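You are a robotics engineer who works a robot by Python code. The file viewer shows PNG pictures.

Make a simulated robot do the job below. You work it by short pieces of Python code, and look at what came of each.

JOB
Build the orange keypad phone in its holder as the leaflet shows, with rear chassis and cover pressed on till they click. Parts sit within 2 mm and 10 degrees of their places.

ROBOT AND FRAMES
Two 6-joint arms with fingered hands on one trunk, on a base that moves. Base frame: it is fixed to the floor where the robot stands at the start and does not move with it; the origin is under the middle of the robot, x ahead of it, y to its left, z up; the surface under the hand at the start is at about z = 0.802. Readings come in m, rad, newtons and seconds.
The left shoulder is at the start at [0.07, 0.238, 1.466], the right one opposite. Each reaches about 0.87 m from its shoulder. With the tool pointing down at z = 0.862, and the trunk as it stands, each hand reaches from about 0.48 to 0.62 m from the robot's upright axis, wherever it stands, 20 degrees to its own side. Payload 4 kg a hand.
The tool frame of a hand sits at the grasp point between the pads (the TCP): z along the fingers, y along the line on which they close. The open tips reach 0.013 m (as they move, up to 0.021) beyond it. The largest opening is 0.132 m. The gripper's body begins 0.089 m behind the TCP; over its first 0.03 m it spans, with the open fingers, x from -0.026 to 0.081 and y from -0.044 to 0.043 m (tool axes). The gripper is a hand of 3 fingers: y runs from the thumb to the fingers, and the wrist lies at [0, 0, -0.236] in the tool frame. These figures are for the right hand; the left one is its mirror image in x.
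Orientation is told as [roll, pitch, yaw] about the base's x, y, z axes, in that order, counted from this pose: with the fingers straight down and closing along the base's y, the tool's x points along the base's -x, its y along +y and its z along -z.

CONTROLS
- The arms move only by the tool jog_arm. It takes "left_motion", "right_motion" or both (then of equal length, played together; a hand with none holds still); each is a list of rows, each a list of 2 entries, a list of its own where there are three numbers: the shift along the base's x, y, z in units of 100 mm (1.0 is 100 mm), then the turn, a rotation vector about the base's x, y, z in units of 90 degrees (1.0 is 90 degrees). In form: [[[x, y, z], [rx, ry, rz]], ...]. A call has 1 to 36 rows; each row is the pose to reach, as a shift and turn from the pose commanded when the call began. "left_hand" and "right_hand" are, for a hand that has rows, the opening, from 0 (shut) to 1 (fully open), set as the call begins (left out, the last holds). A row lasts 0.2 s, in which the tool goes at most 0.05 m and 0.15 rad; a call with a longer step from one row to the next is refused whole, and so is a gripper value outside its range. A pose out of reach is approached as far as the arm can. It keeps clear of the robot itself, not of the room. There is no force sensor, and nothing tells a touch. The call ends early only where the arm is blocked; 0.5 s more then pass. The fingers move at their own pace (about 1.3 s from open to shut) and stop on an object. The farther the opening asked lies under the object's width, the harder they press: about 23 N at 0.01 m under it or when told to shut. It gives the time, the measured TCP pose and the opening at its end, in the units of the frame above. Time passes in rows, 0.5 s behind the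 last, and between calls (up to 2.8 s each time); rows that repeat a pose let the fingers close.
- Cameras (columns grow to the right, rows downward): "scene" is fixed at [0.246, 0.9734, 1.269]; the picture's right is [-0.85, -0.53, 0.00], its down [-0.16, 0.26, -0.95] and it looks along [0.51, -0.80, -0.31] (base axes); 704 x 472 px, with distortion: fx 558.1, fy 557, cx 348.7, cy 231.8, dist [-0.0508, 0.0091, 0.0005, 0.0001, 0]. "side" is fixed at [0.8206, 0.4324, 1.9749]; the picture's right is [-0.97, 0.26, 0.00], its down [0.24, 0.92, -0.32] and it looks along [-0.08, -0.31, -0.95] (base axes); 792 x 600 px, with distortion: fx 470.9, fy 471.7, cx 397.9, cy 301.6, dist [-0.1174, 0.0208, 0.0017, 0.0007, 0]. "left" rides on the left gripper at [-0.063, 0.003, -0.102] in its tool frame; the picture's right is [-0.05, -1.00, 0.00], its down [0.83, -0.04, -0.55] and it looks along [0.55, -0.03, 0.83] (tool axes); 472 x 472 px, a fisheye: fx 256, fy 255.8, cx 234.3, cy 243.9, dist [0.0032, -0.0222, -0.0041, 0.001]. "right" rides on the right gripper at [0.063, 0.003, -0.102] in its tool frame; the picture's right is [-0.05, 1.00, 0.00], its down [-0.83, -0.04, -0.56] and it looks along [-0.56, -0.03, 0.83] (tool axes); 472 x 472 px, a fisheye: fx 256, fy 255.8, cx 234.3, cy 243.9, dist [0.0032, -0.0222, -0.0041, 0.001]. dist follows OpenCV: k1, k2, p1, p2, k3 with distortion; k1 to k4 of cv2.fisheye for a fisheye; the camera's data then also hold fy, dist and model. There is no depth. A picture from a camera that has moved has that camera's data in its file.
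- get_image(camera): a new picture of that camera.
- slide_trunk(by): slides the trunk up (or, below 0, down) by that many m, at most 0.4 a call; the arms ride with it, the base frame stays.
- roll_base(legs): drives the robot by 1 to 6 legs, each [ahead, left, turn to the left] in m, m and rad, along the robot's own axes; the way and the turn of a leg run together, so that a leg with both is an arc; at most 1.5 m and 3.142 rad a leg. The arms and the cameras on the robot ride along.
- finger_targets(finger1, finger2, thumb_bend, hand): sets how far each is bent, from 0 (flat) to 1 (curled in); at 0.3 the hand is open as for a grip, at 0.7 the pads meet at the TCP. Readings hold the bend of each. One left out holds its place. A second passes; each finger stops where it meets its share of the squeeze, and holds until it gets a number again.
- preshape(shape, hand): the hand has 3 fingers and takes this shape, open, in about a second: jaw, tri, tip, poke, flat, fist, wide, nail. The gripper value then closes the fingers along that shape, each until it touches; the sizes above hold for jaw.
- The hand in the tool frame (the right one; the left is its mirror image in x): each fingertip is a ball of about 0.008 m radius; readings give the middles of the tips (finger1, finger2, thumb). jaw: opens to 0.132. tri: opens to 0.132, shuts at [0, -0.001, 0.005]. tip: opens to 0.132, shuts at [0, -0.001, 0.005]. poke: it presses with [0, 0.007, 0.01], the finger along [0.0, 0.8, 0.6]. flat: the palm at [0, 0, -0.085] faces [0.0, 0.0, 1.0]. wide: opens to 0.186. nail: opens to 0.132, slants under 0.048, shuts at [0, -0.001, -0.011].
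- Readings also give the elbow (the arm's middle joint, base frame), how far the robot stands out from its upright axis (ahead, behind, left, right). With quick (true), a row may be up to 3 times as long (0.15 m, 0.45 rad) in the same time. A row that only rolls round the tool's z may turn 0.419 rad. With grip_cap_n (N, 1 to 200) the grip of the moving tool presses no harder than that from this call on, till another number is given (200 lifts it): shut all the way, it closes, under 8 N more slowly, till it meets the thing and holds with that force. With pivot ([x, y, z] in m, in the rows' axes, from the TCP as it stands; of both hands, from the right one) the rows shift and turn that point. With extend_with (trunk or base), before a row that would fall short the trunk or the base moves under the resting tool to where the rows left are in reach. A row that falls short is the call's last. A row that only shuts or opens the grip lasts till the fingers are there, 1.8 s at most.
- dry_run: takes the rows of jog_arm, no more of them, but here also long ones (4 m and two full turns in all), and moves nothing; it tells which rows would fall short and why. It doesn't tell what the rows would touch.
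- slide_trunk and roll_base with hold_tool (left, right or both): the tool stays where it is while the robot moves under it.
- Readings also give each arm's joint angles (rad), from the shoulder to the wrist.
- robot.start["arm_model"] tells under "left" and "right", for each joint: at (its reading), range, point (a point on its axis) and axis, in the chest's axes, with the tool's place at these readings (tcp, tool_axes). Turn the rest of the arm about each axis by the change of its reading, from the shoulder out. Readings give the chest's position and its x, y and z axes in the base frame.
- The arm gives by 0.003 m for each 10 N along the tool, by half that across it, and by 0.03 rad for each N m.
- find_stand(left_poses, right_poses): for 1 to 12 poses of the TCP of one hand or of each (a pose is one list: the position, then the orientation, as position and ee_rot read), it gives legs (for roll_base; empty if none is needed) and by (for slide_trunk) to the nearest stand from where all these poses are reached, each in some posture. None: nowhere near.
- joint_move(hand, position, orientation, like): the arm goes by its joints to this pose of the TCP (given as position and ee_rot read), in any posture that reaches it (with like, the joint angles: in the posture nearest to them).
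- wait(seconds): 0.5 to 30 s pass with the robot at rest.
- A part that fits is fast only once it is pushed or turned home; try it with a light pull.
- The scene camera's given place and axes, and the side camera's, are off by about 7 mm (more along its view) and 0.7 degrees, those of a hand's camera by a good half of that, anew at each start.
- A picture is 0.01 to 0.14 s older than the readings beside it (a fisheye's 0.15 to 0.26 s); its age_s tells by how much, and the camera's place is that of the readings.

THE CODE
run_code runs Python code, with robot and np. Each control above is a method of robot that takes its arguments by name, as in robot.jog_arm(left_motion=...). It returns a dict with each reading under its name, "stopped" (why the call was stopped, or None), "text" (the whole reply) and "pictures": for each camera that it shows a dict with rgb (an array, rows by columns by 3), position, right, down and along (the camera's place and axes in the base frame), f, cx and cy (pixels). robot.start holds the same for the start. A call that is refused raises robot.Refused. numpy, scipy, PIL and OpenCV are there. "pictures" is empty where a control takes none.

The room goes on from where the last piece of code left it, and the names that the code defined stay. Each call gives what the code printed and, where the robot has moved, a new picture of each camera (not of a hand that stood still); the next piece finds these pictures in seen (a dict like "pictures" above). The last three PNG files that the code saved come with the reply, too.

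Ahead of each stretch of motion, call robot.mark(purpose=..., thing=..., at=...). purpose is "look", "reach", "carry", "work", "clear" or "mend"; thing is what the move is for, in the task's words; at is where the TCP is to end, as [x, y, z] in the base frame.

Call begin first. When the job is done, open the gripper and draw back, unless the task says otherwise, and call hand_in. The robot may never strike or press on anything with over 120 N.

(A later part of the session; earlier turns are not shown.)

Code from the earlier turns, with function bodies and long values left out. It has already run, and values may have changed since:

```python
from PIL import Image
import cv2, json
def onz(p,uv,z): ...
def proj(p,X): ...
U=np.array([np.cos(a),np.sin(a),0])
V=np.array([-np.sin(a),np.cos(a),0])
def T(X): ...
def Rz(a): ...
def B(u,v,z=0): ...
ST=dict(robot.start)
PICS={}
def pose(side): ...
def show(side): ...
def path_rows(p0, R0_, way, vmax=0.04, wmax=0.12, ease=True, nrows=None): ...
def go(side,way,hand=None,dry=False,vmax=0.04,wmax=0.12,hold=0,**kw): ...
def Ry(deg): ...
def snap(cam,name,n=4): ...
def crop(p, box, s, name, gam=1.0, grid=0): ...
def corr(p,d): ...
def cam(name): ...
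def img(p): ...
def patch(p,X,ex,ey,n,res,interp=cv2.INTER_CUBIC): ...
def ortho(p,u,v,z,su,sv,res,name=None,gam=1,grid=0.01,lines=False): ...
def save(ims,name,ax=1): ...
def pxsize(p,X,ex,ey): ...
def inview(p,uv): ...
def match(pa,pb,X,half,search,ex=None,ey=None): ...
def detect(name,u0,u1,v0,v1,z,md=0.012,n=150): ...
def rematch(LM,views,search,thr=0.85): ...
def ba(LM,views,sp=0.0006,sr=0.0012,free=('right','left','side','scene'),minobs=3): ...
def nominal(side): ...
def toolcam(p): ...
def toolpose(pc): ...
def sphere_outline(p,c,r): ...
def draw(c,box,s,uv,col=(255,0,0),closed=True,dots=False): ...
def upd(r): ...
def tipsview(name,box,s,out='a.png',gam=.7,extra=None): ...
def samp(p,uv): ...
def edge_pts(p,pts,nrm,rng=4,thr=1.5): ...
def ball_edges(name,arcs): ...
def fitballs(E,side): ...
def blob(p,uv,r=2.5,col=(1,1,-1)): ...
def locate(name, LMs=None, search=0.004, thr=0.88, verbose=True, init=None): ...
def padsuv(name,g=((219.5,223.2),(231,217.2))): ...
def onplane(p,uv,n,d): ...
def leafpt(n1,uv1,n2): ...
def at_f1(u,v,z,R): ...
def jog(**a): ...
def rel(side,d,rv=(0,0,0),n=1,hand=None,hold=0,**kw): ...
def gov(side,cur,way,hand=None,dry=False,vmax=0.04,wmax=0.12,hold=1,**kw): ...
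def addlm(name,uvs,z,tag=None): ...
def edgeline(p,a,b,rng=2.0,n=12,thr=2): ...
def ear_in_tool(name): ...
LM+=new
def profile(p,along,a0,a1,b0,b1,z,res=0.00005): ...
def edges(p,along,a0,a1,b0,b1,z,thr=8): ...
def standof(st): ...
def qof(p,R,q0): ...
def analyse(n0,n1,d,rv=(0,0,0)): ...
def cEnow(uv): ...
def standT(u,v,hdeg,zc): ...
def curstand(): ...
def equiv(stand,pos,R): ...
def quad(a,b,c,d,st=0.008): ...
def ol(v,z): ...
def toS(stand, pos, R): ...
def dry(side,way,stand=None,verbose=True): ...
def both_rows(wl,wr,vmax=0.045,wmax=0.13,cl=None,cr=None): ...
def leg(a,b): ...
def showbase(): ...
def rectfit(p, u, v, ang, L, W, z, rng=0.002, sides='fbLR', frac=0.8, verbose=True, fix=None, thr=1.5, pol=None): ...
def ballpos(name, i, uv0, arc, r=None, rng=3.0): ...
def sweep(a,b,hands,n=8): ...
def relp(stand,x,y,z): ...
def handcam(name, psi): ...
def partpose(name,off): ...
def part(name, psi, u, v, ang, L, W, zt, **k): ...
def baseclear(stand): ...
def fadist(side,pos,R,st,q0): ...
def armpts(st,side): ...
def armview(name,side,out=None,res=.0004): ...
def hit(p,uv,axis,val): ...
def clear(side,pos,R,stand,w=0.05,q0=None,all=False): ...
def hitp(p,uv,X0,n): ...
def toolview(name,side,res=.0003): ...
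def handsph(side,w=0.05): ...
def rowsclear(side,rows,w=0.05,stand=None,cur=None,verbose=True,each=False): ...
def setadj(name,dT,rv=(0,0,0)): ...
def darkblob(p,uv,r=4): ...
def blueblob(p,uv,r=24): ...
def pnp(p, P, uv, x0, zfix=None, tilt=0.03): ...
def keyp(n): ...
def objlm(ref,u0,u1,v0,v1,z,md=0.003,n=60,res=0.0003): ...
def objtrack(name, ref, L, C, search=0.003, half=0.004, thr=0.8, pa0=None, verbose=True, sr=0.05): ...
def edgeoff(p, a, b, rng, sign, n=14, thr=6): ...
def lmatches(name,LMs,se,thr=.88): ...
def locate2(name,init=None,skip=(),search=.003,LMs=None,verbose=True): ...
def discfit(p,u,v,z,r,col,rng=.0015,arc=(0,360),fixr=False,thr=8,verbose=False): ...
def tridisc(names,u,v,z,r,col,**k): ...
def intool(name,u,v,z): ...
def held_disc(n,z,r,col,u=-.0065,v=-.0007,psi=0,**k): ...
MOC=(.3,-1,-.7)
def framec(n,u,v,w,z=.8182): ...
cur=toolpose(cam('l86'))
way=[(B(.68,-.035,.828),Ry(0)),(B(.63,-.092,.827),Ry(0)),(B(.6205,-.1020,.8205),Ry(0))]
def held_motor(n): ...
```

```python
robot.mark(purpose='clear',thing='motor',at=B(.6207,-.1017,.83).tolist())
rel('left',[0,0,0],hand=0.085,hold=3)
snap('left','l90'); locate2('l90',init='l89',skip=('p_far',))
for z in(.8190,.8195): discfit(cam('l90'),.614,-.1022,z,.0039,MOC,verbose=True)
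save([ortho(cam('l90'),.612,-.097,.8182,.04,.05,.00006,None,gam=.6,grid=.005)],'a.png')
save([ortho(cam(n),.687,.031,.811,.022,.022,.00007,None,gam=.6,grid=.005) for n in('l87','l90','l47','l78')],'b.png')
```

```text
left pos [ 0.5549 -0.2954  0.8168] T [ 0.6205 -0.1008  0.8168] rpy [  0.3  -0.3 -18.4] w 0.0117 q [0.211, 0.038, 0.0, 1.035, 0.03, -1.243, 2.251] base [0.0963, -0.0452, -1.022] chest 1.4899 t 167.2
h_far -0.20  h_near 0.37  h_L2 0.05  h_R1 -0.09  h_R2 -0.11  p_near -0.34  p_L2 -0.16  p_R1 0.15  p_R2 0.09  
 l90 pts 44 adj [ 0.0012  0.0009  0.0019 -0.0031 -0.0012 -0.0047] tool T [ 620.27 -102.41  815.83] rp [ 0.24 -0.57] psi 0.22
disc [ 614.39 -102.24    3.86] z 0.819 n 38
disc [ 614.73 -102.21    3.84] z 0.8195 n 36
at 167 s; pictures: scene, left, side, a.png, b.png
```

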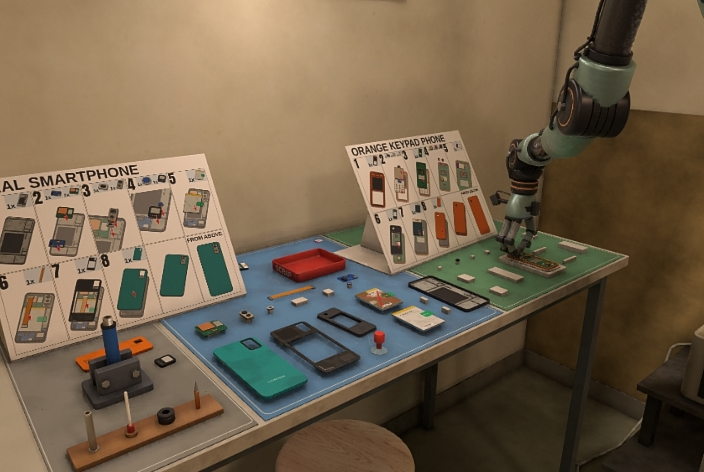

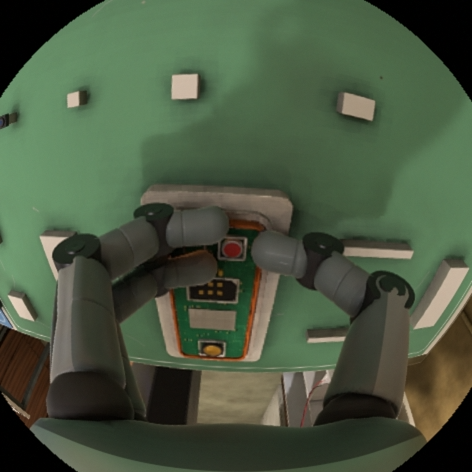

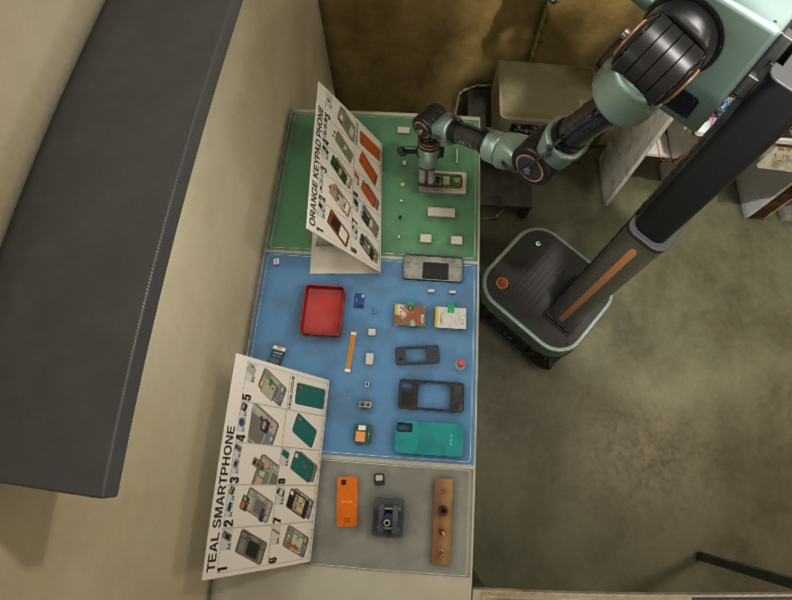

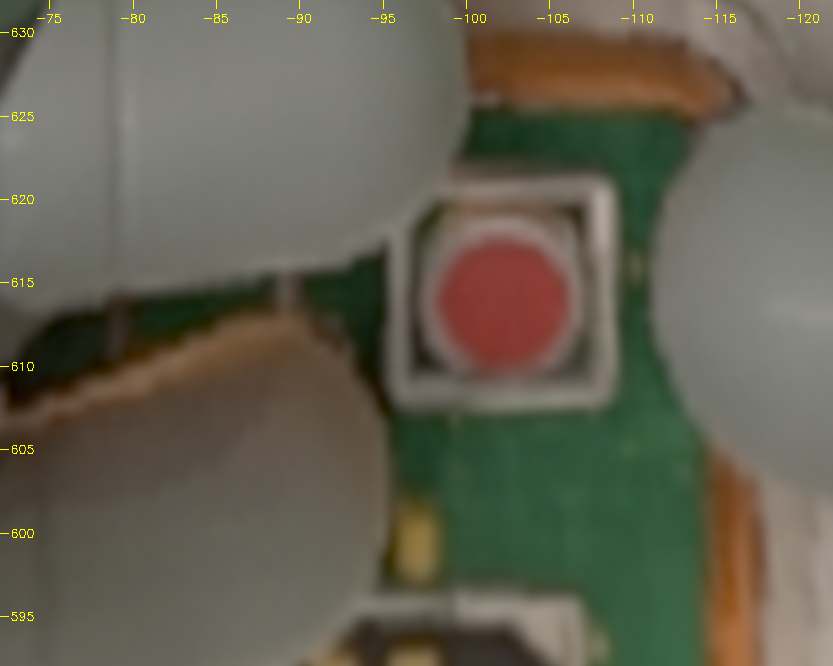

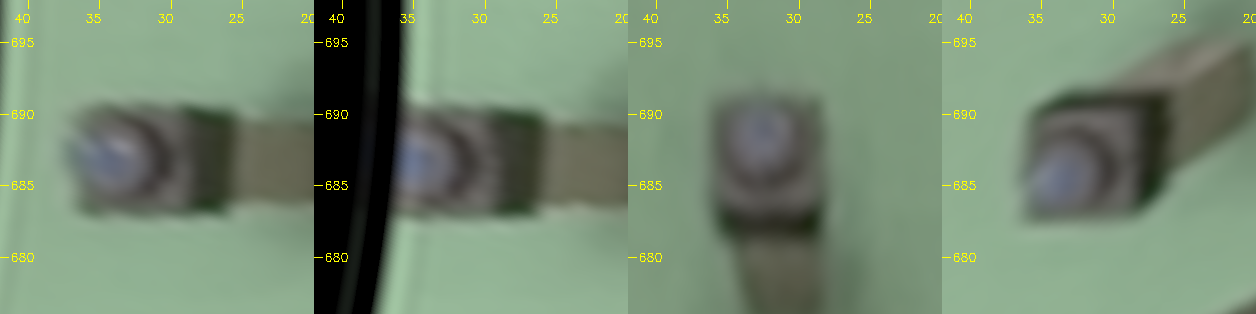

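```python
for l in LM:
    t=T(l['X'])
    if abs(t[0]-.614)<.009 and abs(t[1]+.1022)<.009: l['gone']=True
cur=toolpose(cam('l90'))
robot.mark(purpose='reach',thing='camera',at=B(.6927,.031,.806).tolist())
way=[(cur[0]+[0,0,.010],cur[1]),(B(.636,-.07,.833),Ry(-3)),(B(.684,.018,.831),Ry(-13)),(B(.6925,.031,.819),Ry(-14))]
rows=path_rows(cur[0],cur[1],way,.03,.12); rowsclear('left',rows+[[((B(.6927,.031,.806)-cur[0])/.1).tolist(),rows[-1][1]]],.018,cur=cur)
gov('left',cur,way,vmax=.03,hold=3); print(ST['left_fingertips'])
snap('left','l91'); locate2('l91',init='l82',search=.004)
save([ortho(cam(n),.687,.032,.8113,.018,.018,.00004,None,gam=.5,grid=.002) for n in('l91','l47','l87')],'b.png')
```

```text
left 9 rows; min clear (d,sphere,row) {'orange': (0.017, 3, 8), 'orange_back': (0.014, 3, 8)} ikerr 0.0 q6 min -1.3 q2 0.04 0.33 elbow min 0.92 q7 1.81 2.25
left pos [ 0.6669 -0.1921  0.8203] T [0.6932 0.0331 0.8203] rpy [ -0.1   0.3 -32.4] w 0.0109 q [0.173, 0.337, 0.0, 0.998, 0.36, -1.208, 1.829] base [0.0963, -0.0452, -1.022] chest 1.4897 t 170.1
[[-0.0119, 0.0137, -0.01], [0.0124, 0.0138, -0.0099], [0.0002, -0.0136, -0.0114]]
h_far -0.02  h_R1 0.06  h_R2 0.17  p_R1 -0.11  p_R2 -0.54  
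 l91 pts 25 adj [ 0.001  -0.0009  0.0025 -0.0012 -0.0007 -0.0036] tool T [693.56  31.38 819.15] rp [-0.1   0.31] psi -13.8
at 170 s; pictures: scene, left, side, b.png
```

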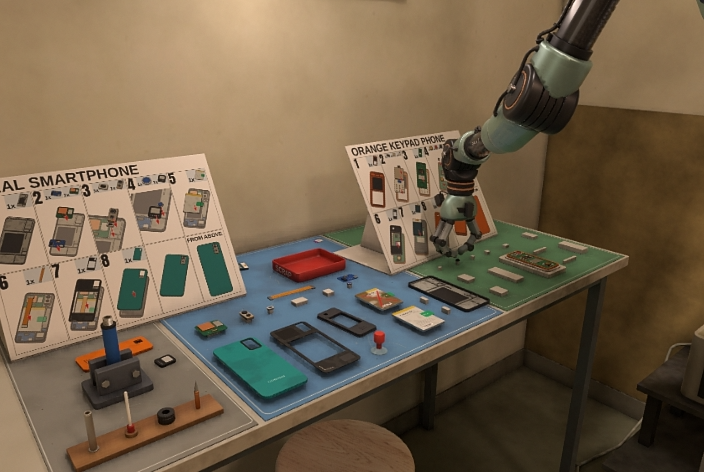

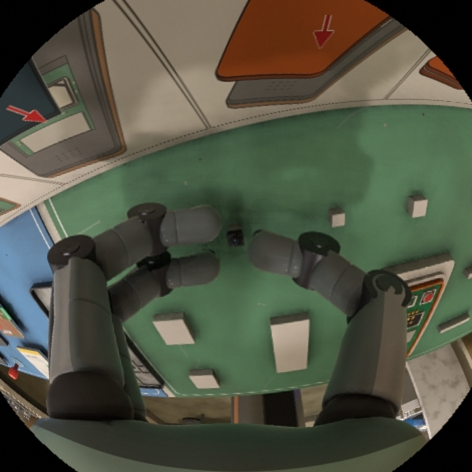

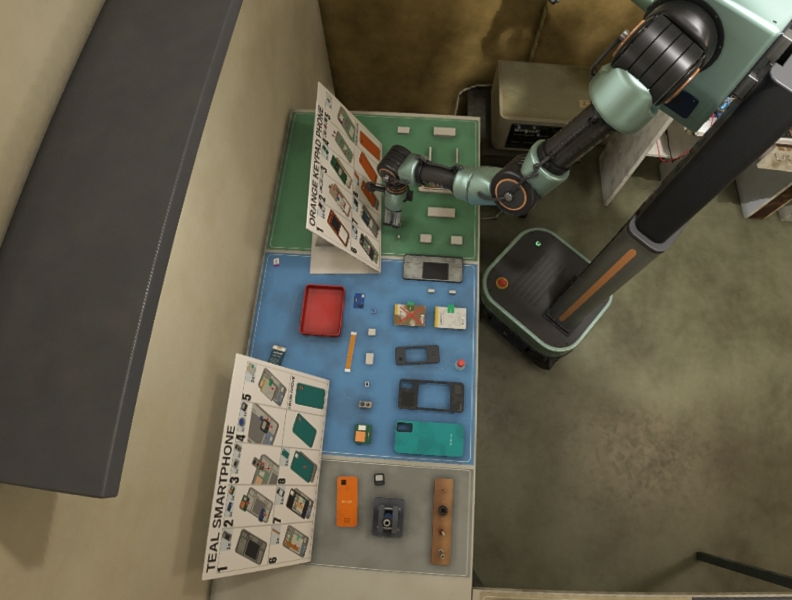

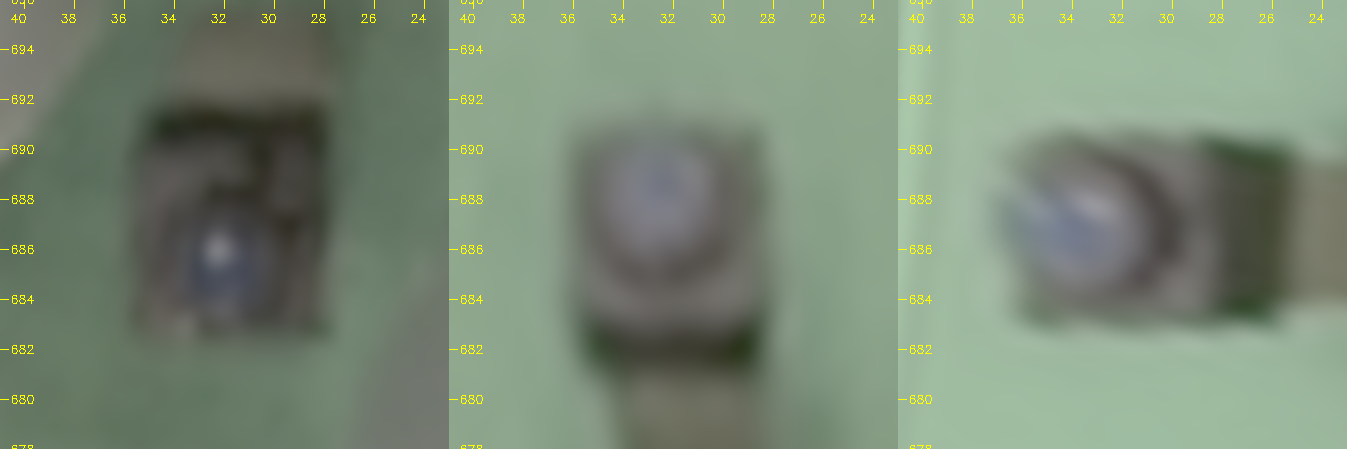

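```python
cur=toolpose(cam('l91'))
gov('left',cur,[(B(.6926,.0308,.812),Ry(-14)),(B(.69255,.0308,.8066),Ry(-14))],vmax=.007,hold=3); print(ST['left_fingertips'])
snap('left','l92'); locate2('l92',init='l91')
intool('l92',.68665,.0318,.8117)
save([ortho(cam(n),.687,.032,.8117,.024,.024,.00004,None,gam=.5,grid=.002) for n in('l91','l92')],'b.png')
```

```text
left pos [ 0.6667 -0.1936  0.8078] T [0.6935 0.0316 0.8078] rpy [  0.2  -0.1 -32.9] w 0.0109 q [0.19, 0.323, 0.0, 0.935, 0.342, -1.155, 1.81] base [0.0963, -0.0452, -1.022] chest 1.4897 t 171.6
[[-0.0119, 0.0137, -0.01], [0.0124, 0.0138, -0.0099], [0.0002, -0.0136, -0.0114]]
h_far -0.04  h_R1 0.04  h_R2 0.05  p_R1 -0.32  
 l92 pts 27 adj [ 0.0032 -0.0013  0.0015 -0.0034  0.0039 -0.0033] tool T [692.39  30.32 806.34] rp [ 0.3  -0.14] psi -14.5
in tool [ 5.91  0.02 -5.37]
at 172 s; pictures: scene, left, side, b.png
```

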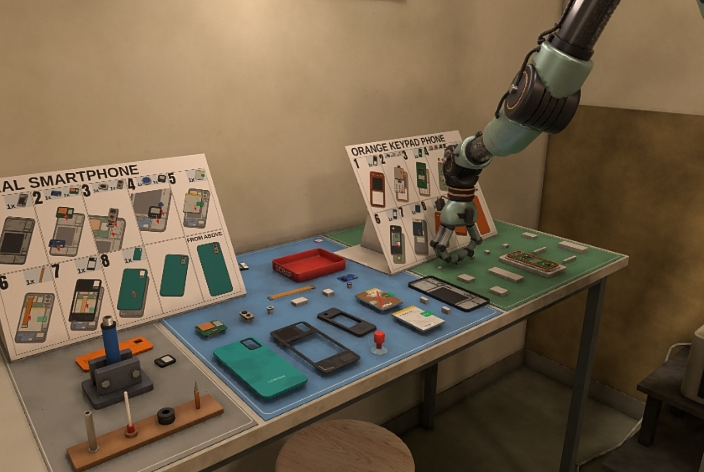

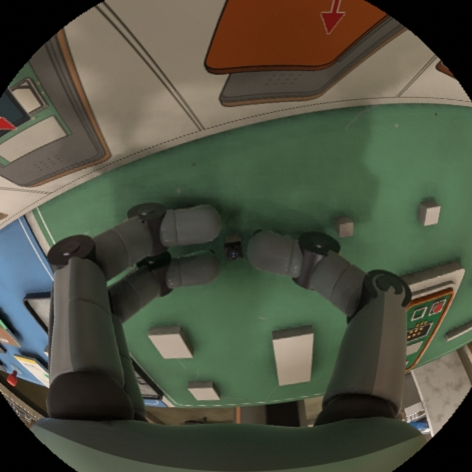

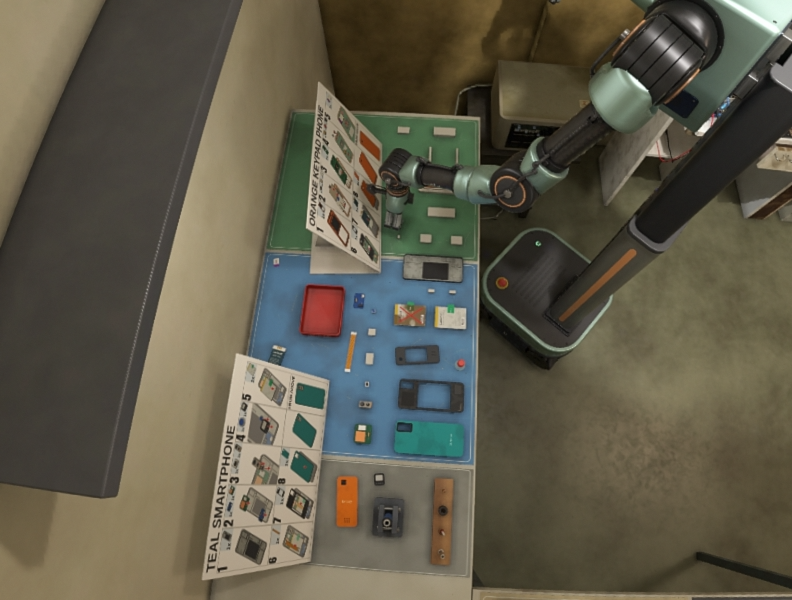

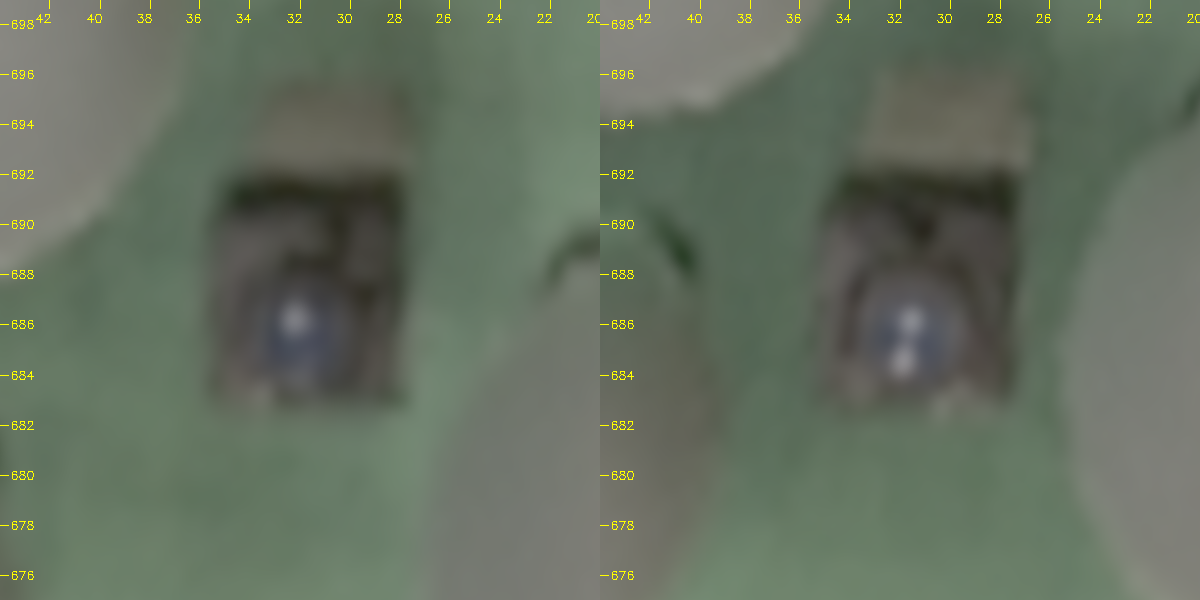

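```python
rel('left',[0,0,0],hand=0.0,hold=6,grip_cap_n=3); print(ST['left_fingertips'])
snap('left','l93'); locate2('l93',init='l92')
save([ortho(handcam(n,-14.5),-.0057,.001,.0053,.024,.024,.00004,None,gam=.5,grid=.002) for n in('l92','l93')],'b.png')
```

```text
left pos [ 0.6667 -0.1937  0.8079] T [0.6936 0.0315 0.8079] rpy [  0.2  -0.1 -32.9] w 0.0 q [0.19, 0.323, 0.0, 0.935, 0.342, -1.155, 1.81] base [0.0963, -0.0452, -1.022] chest 1.4897 t 173.6
[[-0.0116, 0.0043, -0.0114], [0.012, 0.0081, -0.0097], [-0.0002, -0.0086, -0.0119]]
h_far -0.01  h_R1 0.07  h_R2 0.04  p_R1 -0.35  
 l93 pts 29 adj [ 0.0031 -0.0012  0.0014 -0.0033  0.0035 -0.0028] tool T [692.37  30.44 806.44] rp [ 0.3  -0.13] psi -14.46
at 174 s; pictures: scene, left, side, b.png
```

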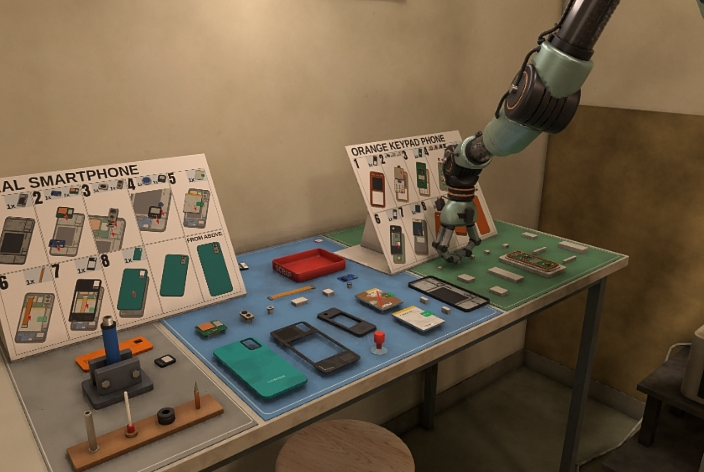

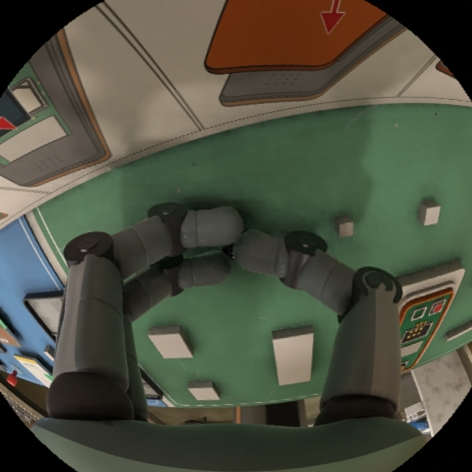

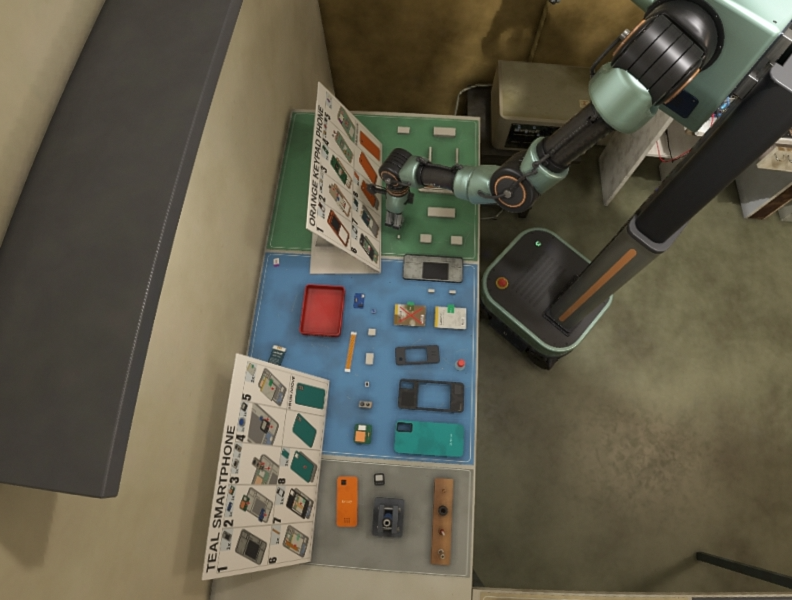

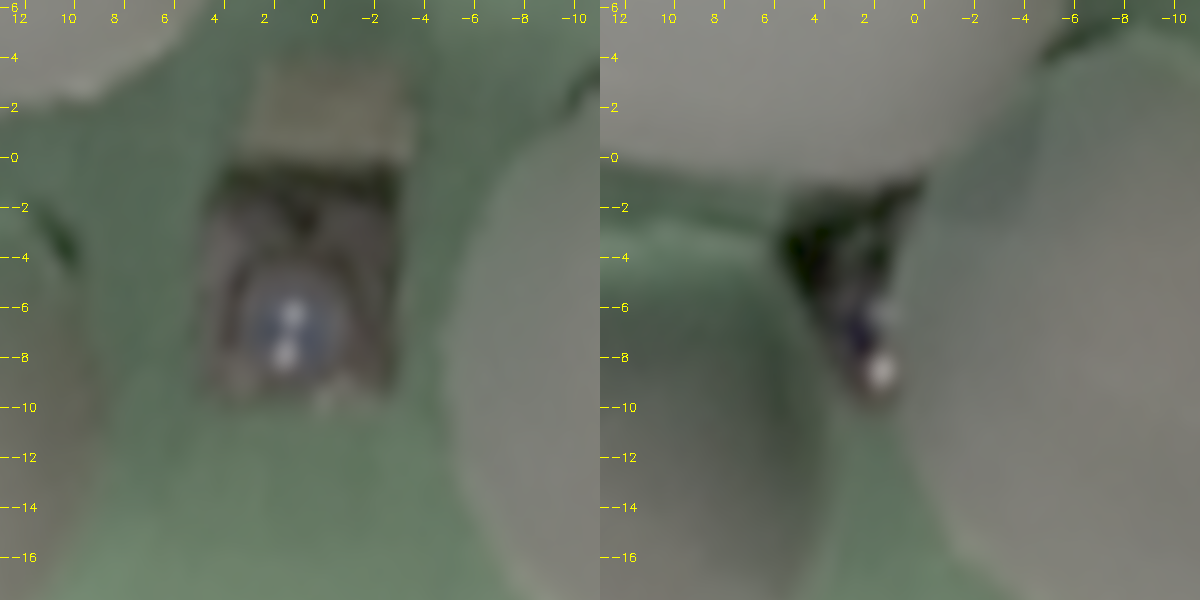

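```python
robot.mark(purpose='carry',thing='camera',at=B(.620,-.0852,.816).tolist())
rel('left',[0,0,.018],n=3,hold=2); print(ST['left_fingertips'])
snap('left','l94',n=12); locate2('l94',init='l93')
save([ortho(handcam(n,-14.5),-.0057,.001,.0053,.02,.02,.00005,None,gam=.45,grid=.002) for n in('l92','l93','l94')],'b.png')
crop(PICS['l94'],(205,225,265,280),14,'a.png',gam=.45,grid=5)
```

```text
left pos [ 0.6654 -0.192   0.8257] T [0.6918 0.0327 0.8257] rpy [  0.3  -0.1 -32.9] w 0.0 q [0.152, 0.339, 0.0, 1.047, 0.353, -1.225, 1.84] base [0.0963, -0.0452, -1.022] chest 1.4897 t 174.7
[[-0.0116, 0.0043, -0.0114], [0.012, 0.0081, -0.0097], [-0.0002, -0.0086, -0.0119]]
h_far 0.01  h_R1 0.02  h_R2 0.04  p_R1 -0.04  p_R2 -0.14  
 l94 pts 36 adj [ 0.0027 -0.0021  0.0026 -0.0012  0.0029 -0.0044] tool T [691.86  29.88 823.86] rp [0.26 0.04] psi -14.5
at 175 s; pictures: scene, left, side, b.png, a.png
```

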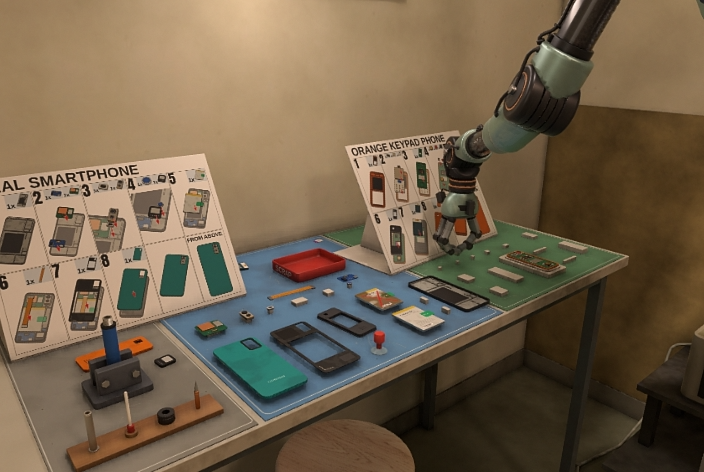

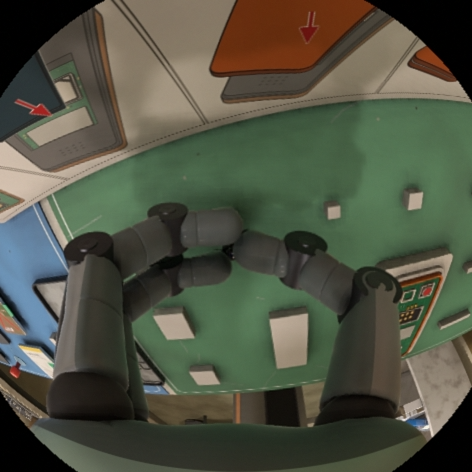

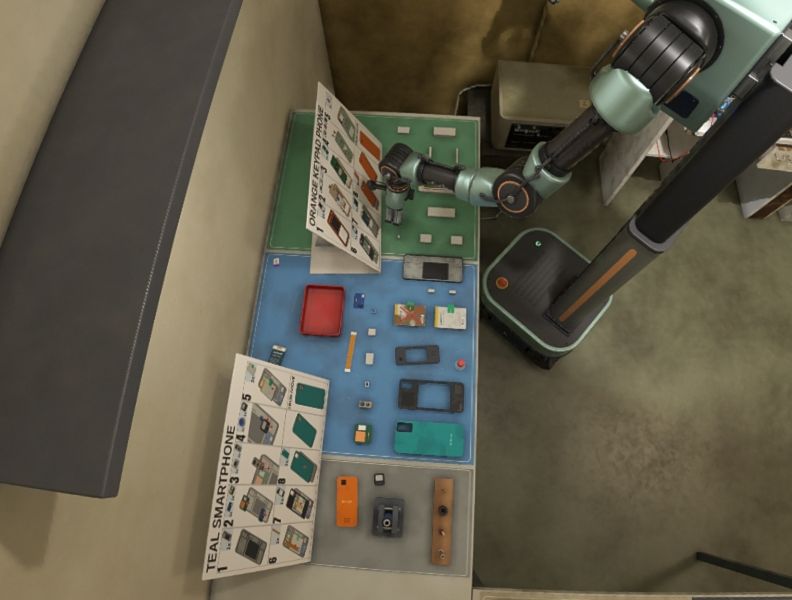

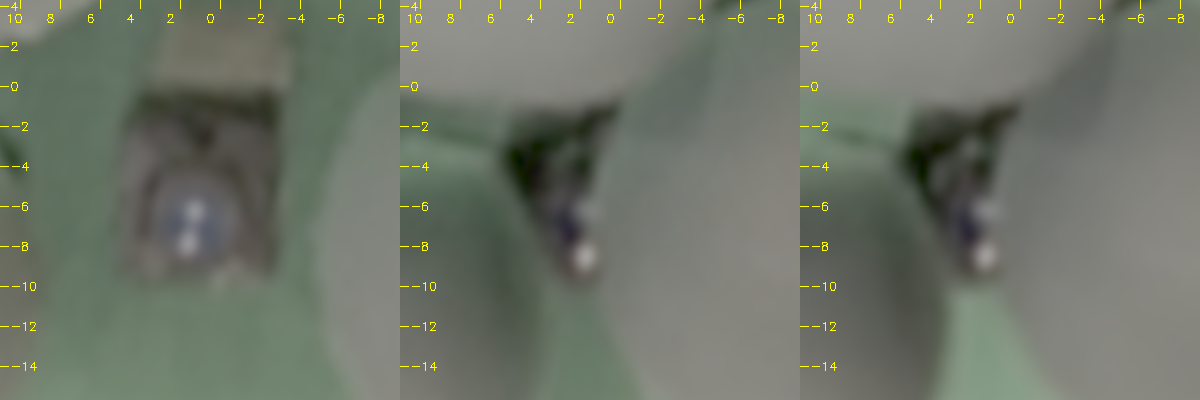

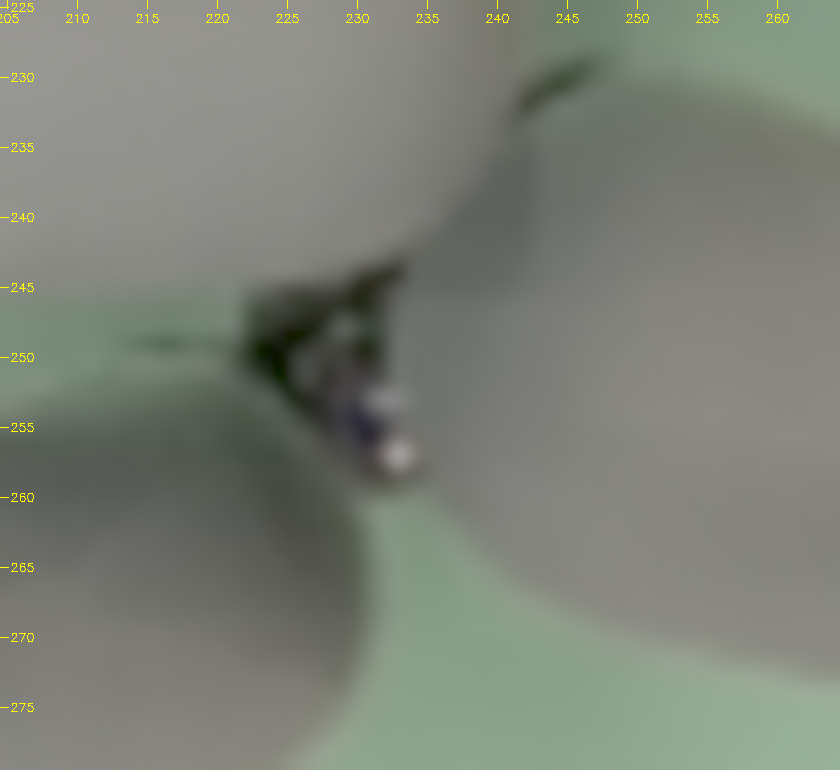

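```python
hc=handcam('l94',-14.5); res=.00003
def enh(name,u0=-.0057,v0=.001,S=.014,lo=5,hi=95):
    h=handcam(name,-14.5); o,_=patch(h,B(u0,v0,.0053),-V,-U,(int(S/res),int(S/res)),res,cv2.INTER_LANCZOS4); return np.ascontiguousarray((np.clip((o-lo)/(hi-lo),0,1)**.7*255).astype(np.uint8))
def drawsq(im,u,v,ang,col,u0=-.0057,v0=.001,w=.0077,name='l94'):
    h=handcam(name,-14.5); a=np.radians(ang); C=np.array([[u+w/2*(s*np.cos(a)-t*np.sin(a)),v+w/2*(s*np.sin(a)+t*np.cos(a))] for s,t in[(1,1),(1,-1),(-1,-1),(-1,1)]]); n=im.shape[0]
    def px(c,z):
        X=T(onz(h,proj(h,B(c[0],c[1],z)),.0053)); return (int(n/2-(X[1]-v0)/res),int(n/2-(X[0]-u0)/res))
    for i in range(4): cv2.line(im,px(C[i],.0053),px(C[(i+1)%4],.0053),col,1)
    for i in(0,1): cv2.line(im,px(C[i],.0053),px(C[i],.0018),col,1)
    cv2.line(im,px(C[0],.0018),px(C[1],.0018),col,1); cv2.circle(im,px((u,v),.0070),int(.0016/res),col,1); return im
ims=[drawsq(enh('l92'),-.0057,.0008,0,(255,255,0),name='l92'),enh('l94'),enh('l93')]
ims2=[drawsq(enh('l94'),-.0059,.0009,a,(255,255,0)) for a in(14,20,26)]
Image.fromarray(np.concatenate([np.concatenate(ims,1),np.concatenate(ims2,1)],0)).save('a.png')
```

```text
at 175 s; pictures: a.png
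```

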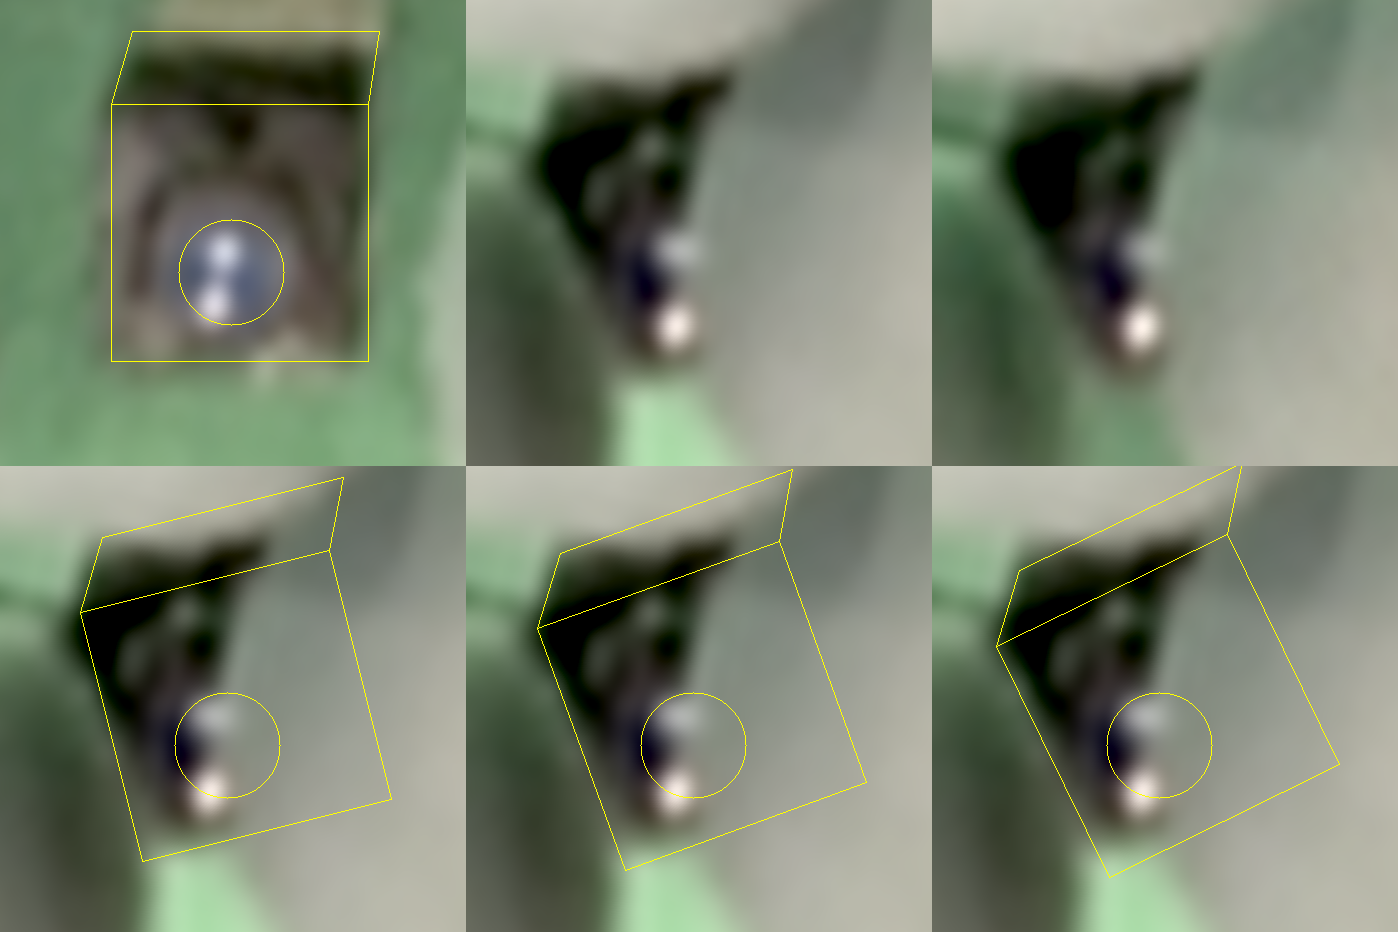

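```python
for l in LM:
    t=T(l['X'])
    if abs(t[0]-.687)<.012 and abs(t[1]-.032)<.012: l['gone']=True
cur=toolpose(cam('l94'))
way=[(B(.68,.012,.828),Ry(-15.5)),(B(.628,-.073,.827),Ry(-20.5)),(B(.6196,-.0861,.8200),Ry(-21.3))]
gov('left',cur,way,vmax=.025,hold=3)
snap('left','l95',n=12); locate2('l95',init='l88',skip=('p_far',))
offC=np.array([.0060,-.0003,-.0053])
def held(n,off): tp,tR=toolpose(cam(n)); X=T(tp+tR@off); print('part at',(X*1e3).round(2)); return X
held('l95',offC)
save([enh('l94'),enh('l95',hi=130)],'a.png')
```

```text
left pos [ 0.5588 -0.278   0.8231] T [ 0.6186 -0.0831  0.8231] rpy [ -0.1  -0.2 -39.7] w 0.0 q [0.162, 0.07, 0.0, 1.117, 0.072, -1.278, 1.866] base [0.0963, -0.0452, -1.022] chest 1.4897 t 177.4
h_far -0.20  h_near 0.27  h_L1 0.26  h_L2 -0.02  h_R1 -0.07  h_R2 -0.17  p_near -0.43  p_L1 -0.27  p_L2 -0.42  p_R1 0.26  p_R2 0.20  
 l95 pts 44 adj [ 0.0004  0.0004  0.0015 -0.0038 -0.0023 -0.0034] tool T [619.6  -86.16 822.01] rp [-0.21 -0.27] psi -21.06
part at [613.87 -84.25 827.28]
at 177 s; pictures: scene, left, side, a.png
```

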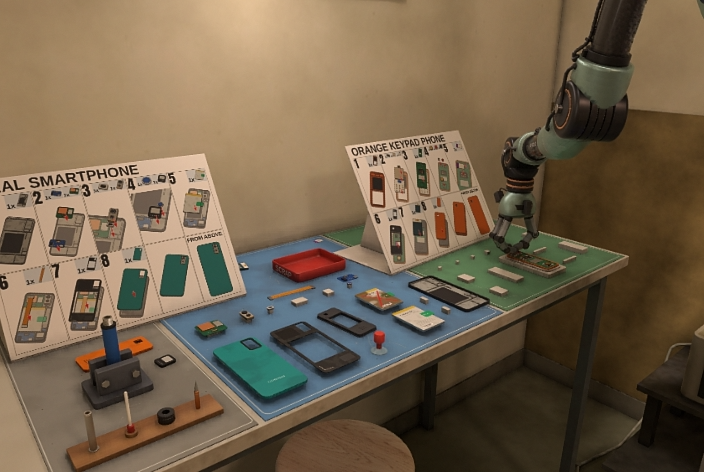

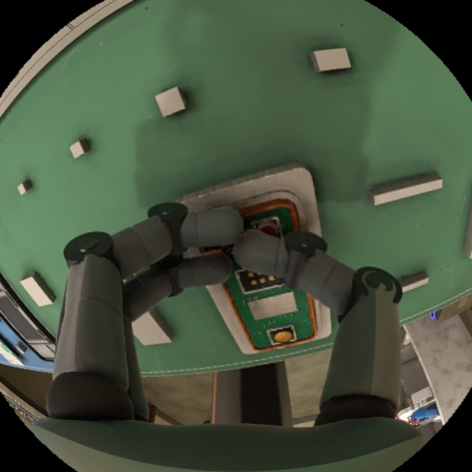

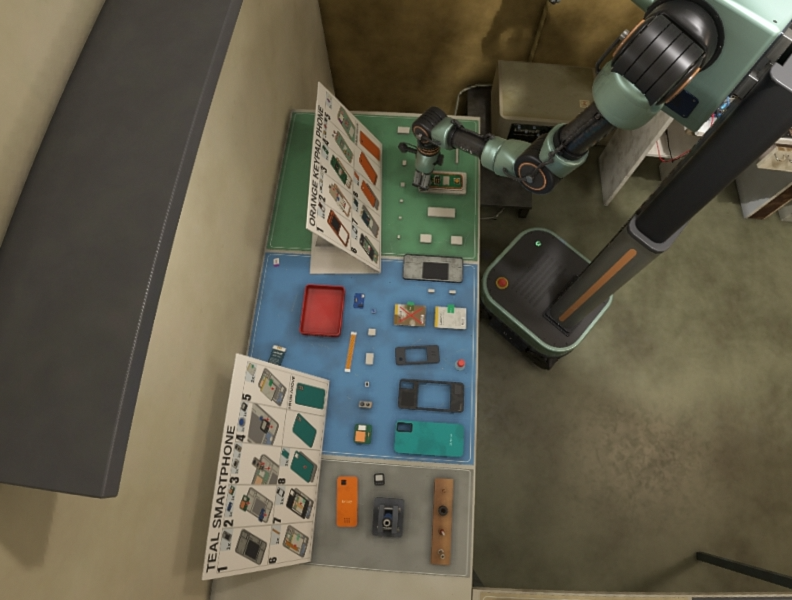

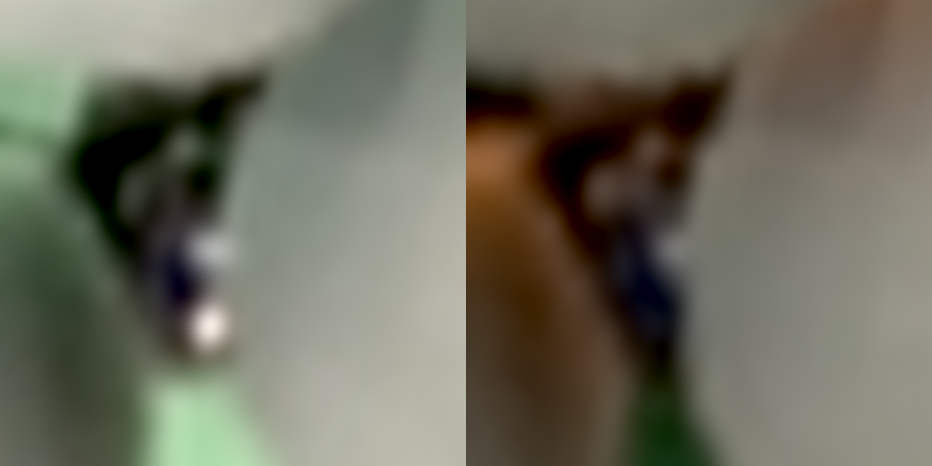

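```python
import inspect, time
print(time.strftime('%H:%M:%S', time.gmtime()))
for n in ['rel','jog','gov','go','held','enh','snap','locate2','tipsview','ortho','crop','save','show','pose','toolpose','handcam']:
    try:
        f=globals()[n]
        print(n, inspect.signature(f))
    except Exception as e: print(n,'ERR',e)
show()
```

```text
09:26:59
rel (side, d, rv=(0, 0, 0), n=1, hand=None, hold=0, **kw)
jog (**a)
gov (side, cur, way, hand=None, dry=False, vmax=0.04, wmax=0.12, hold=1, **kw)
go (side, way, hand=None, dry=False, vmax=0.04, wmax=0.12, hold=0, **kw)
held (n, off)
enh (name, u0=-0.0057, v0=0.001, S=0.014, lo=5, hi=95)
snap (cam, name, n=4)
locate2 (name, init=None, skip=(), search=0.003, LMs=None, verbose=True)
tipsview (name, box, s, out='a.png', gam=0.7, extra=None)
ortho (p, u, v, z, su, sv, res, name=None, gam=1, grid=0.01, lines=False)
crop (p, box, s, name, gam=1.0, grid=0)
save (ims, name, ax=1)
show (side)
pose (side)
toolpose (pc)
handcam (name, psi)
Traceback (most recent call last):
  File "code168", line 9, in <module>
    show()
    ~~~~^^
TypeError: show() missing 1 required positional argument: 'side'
at 177 s; pictures: none, as the robot has not moved
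```

```python
show('left')
import dis
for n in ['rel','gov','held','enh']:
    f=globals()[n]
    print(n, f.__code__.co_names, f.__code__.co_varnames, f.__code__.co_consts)
snap('left','l96')
r=locate2('l96')
print(r)
print(held('l96',offC))
enh('l96')
```

```text
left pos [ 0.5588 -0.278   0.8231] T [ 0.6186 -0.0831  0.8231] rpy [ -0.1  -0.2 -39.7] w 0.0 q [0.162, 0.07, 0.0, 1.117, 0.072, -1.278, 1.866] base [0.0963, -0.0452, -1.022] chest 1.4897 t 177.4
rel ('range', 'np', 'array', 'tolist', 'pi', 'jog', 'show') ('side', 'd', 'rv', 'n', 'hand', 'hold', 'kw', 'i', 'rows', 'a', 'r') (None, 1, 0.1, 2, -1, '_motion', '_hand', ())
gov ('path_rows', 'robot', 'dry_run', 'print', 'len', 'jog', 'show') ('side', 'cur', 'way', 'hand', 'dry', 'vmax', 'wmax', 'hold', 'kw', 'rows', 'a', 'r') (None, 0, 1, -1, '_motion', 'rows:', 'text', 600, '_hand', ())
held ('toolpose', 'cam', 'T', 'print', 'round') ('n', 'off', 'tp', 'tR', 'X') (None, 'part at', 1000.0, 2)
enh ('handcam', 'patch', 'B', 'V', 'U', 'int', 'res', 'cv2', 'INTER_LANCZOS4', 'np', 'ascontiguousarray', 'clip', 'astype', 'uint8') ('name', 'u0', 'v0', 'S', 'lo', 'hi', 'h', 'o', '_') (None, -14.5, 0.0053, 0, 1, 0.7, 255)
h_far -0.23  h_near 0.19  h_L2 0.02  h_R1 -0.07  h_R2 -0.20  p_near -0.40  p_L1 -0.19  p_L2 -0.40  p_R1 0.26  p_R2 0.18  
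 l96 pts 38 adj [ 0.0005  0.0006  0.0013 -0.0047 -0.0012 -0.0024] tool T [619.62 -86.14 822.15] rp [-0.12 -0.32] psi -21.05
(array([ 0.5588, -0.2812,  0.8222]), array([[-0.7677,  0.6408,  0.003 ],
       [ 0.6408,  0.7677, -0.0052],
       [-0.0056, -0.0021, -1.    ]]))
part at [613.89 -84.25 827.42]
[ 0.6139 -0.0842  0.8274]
at 177 s; pictures: none, as the robot has not moved
```

```python
e=enh('l96')
print(type(e), getattr(e,'shape',None))
from PIL import Image
Image.fromarray(PICS['l96']['rgb'].astype(np.uint8)).resize((944,944),Image.LANCZOS).save('a.png')
Image.fromarray(e).save('b.png')
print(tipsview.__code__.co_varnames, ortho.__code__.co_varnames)
```

```text
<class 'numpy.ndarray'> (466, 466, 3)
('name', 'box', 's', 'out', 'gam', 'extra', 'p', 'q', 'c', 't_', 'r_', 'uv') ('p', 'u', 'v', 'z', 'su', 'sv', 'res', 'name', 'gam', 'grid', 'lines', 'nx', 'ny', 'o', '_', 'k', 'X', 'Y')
at 177 s; pictures: a.png, b.png
```

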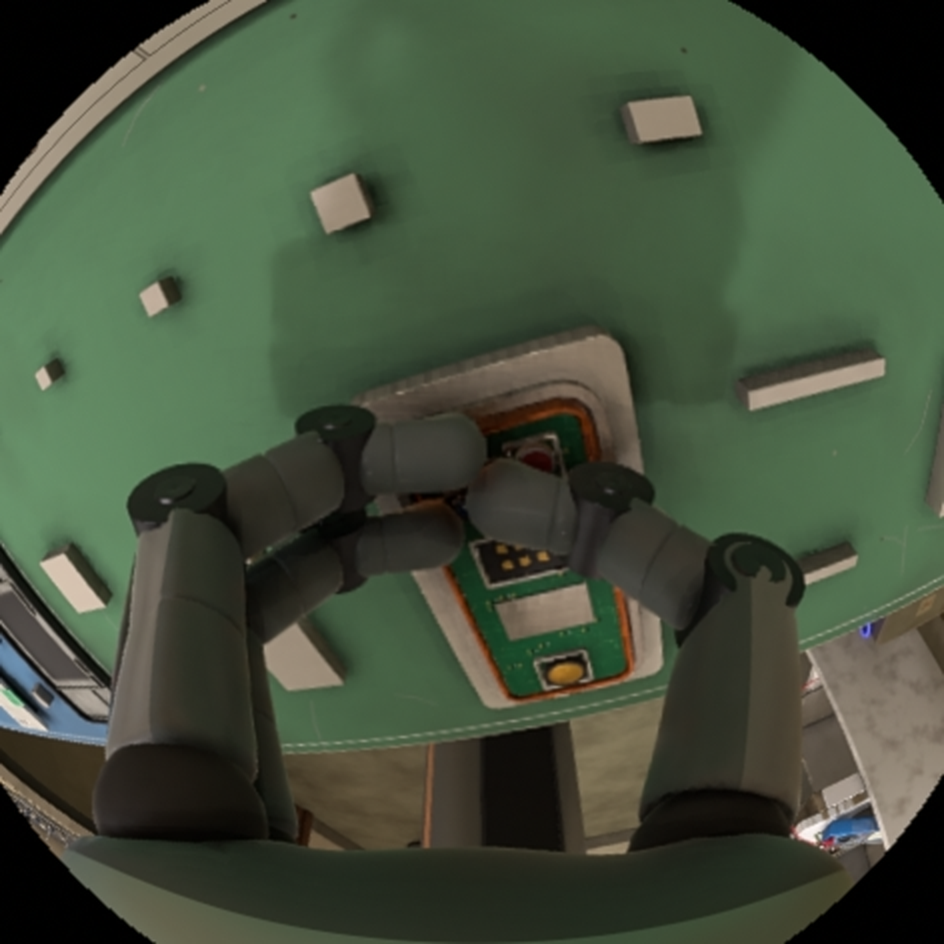

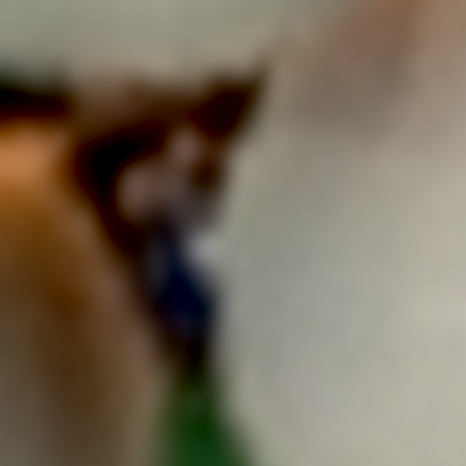

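```python
robot.mark(purpose='carry', thing='camera module', at=[0.5588,-0.278,0.8168])
d=B(0.0002,0,0)-B(0,0,0); d=np.array([d[0],d[1],-0.0035]); print(d)
rel('left',d,n=2,hold=2)
snap('left','l97')
r=locate2('l97')
held('l97',offC)
Image.fromarray(enh('l97')).save('b.png')
```

```text
[ 0.0002 -0.0001 -0.0035]
left pos [ 0.5599 -0.2774  0.8197] T [ 0.6194 -0.0822  0.8197] rpy [ -0.1  -0.2 -39.7] w 0.0 q [0.166, 0.07, 0.0, 1.1, 0.073, -1.264, 1.864] base [0.0963, -0.0452, -1.022] chest 1.4897 t 178.3
h_far -0.18  h_near 0.59  h_L1 0.29  h_L2 0.14  h_R1 -0.01  h_R2 -0.12  p_near -0.22  p_L1 -0.34  p_L2 -0.33  p_R1 0.30  p_R2 0.25  
 l97 pts 33 adj [ 0.0026 -0.0018  0.0021  0.0001 -0.0001 -0.0043] tool T [619.61 -85.47 818.33] rp [-0.08 -0.02] psi -21.13
part at [613.9  -83.58 823.63]
at 178 s; pictures: scene, left, side, b.png
```

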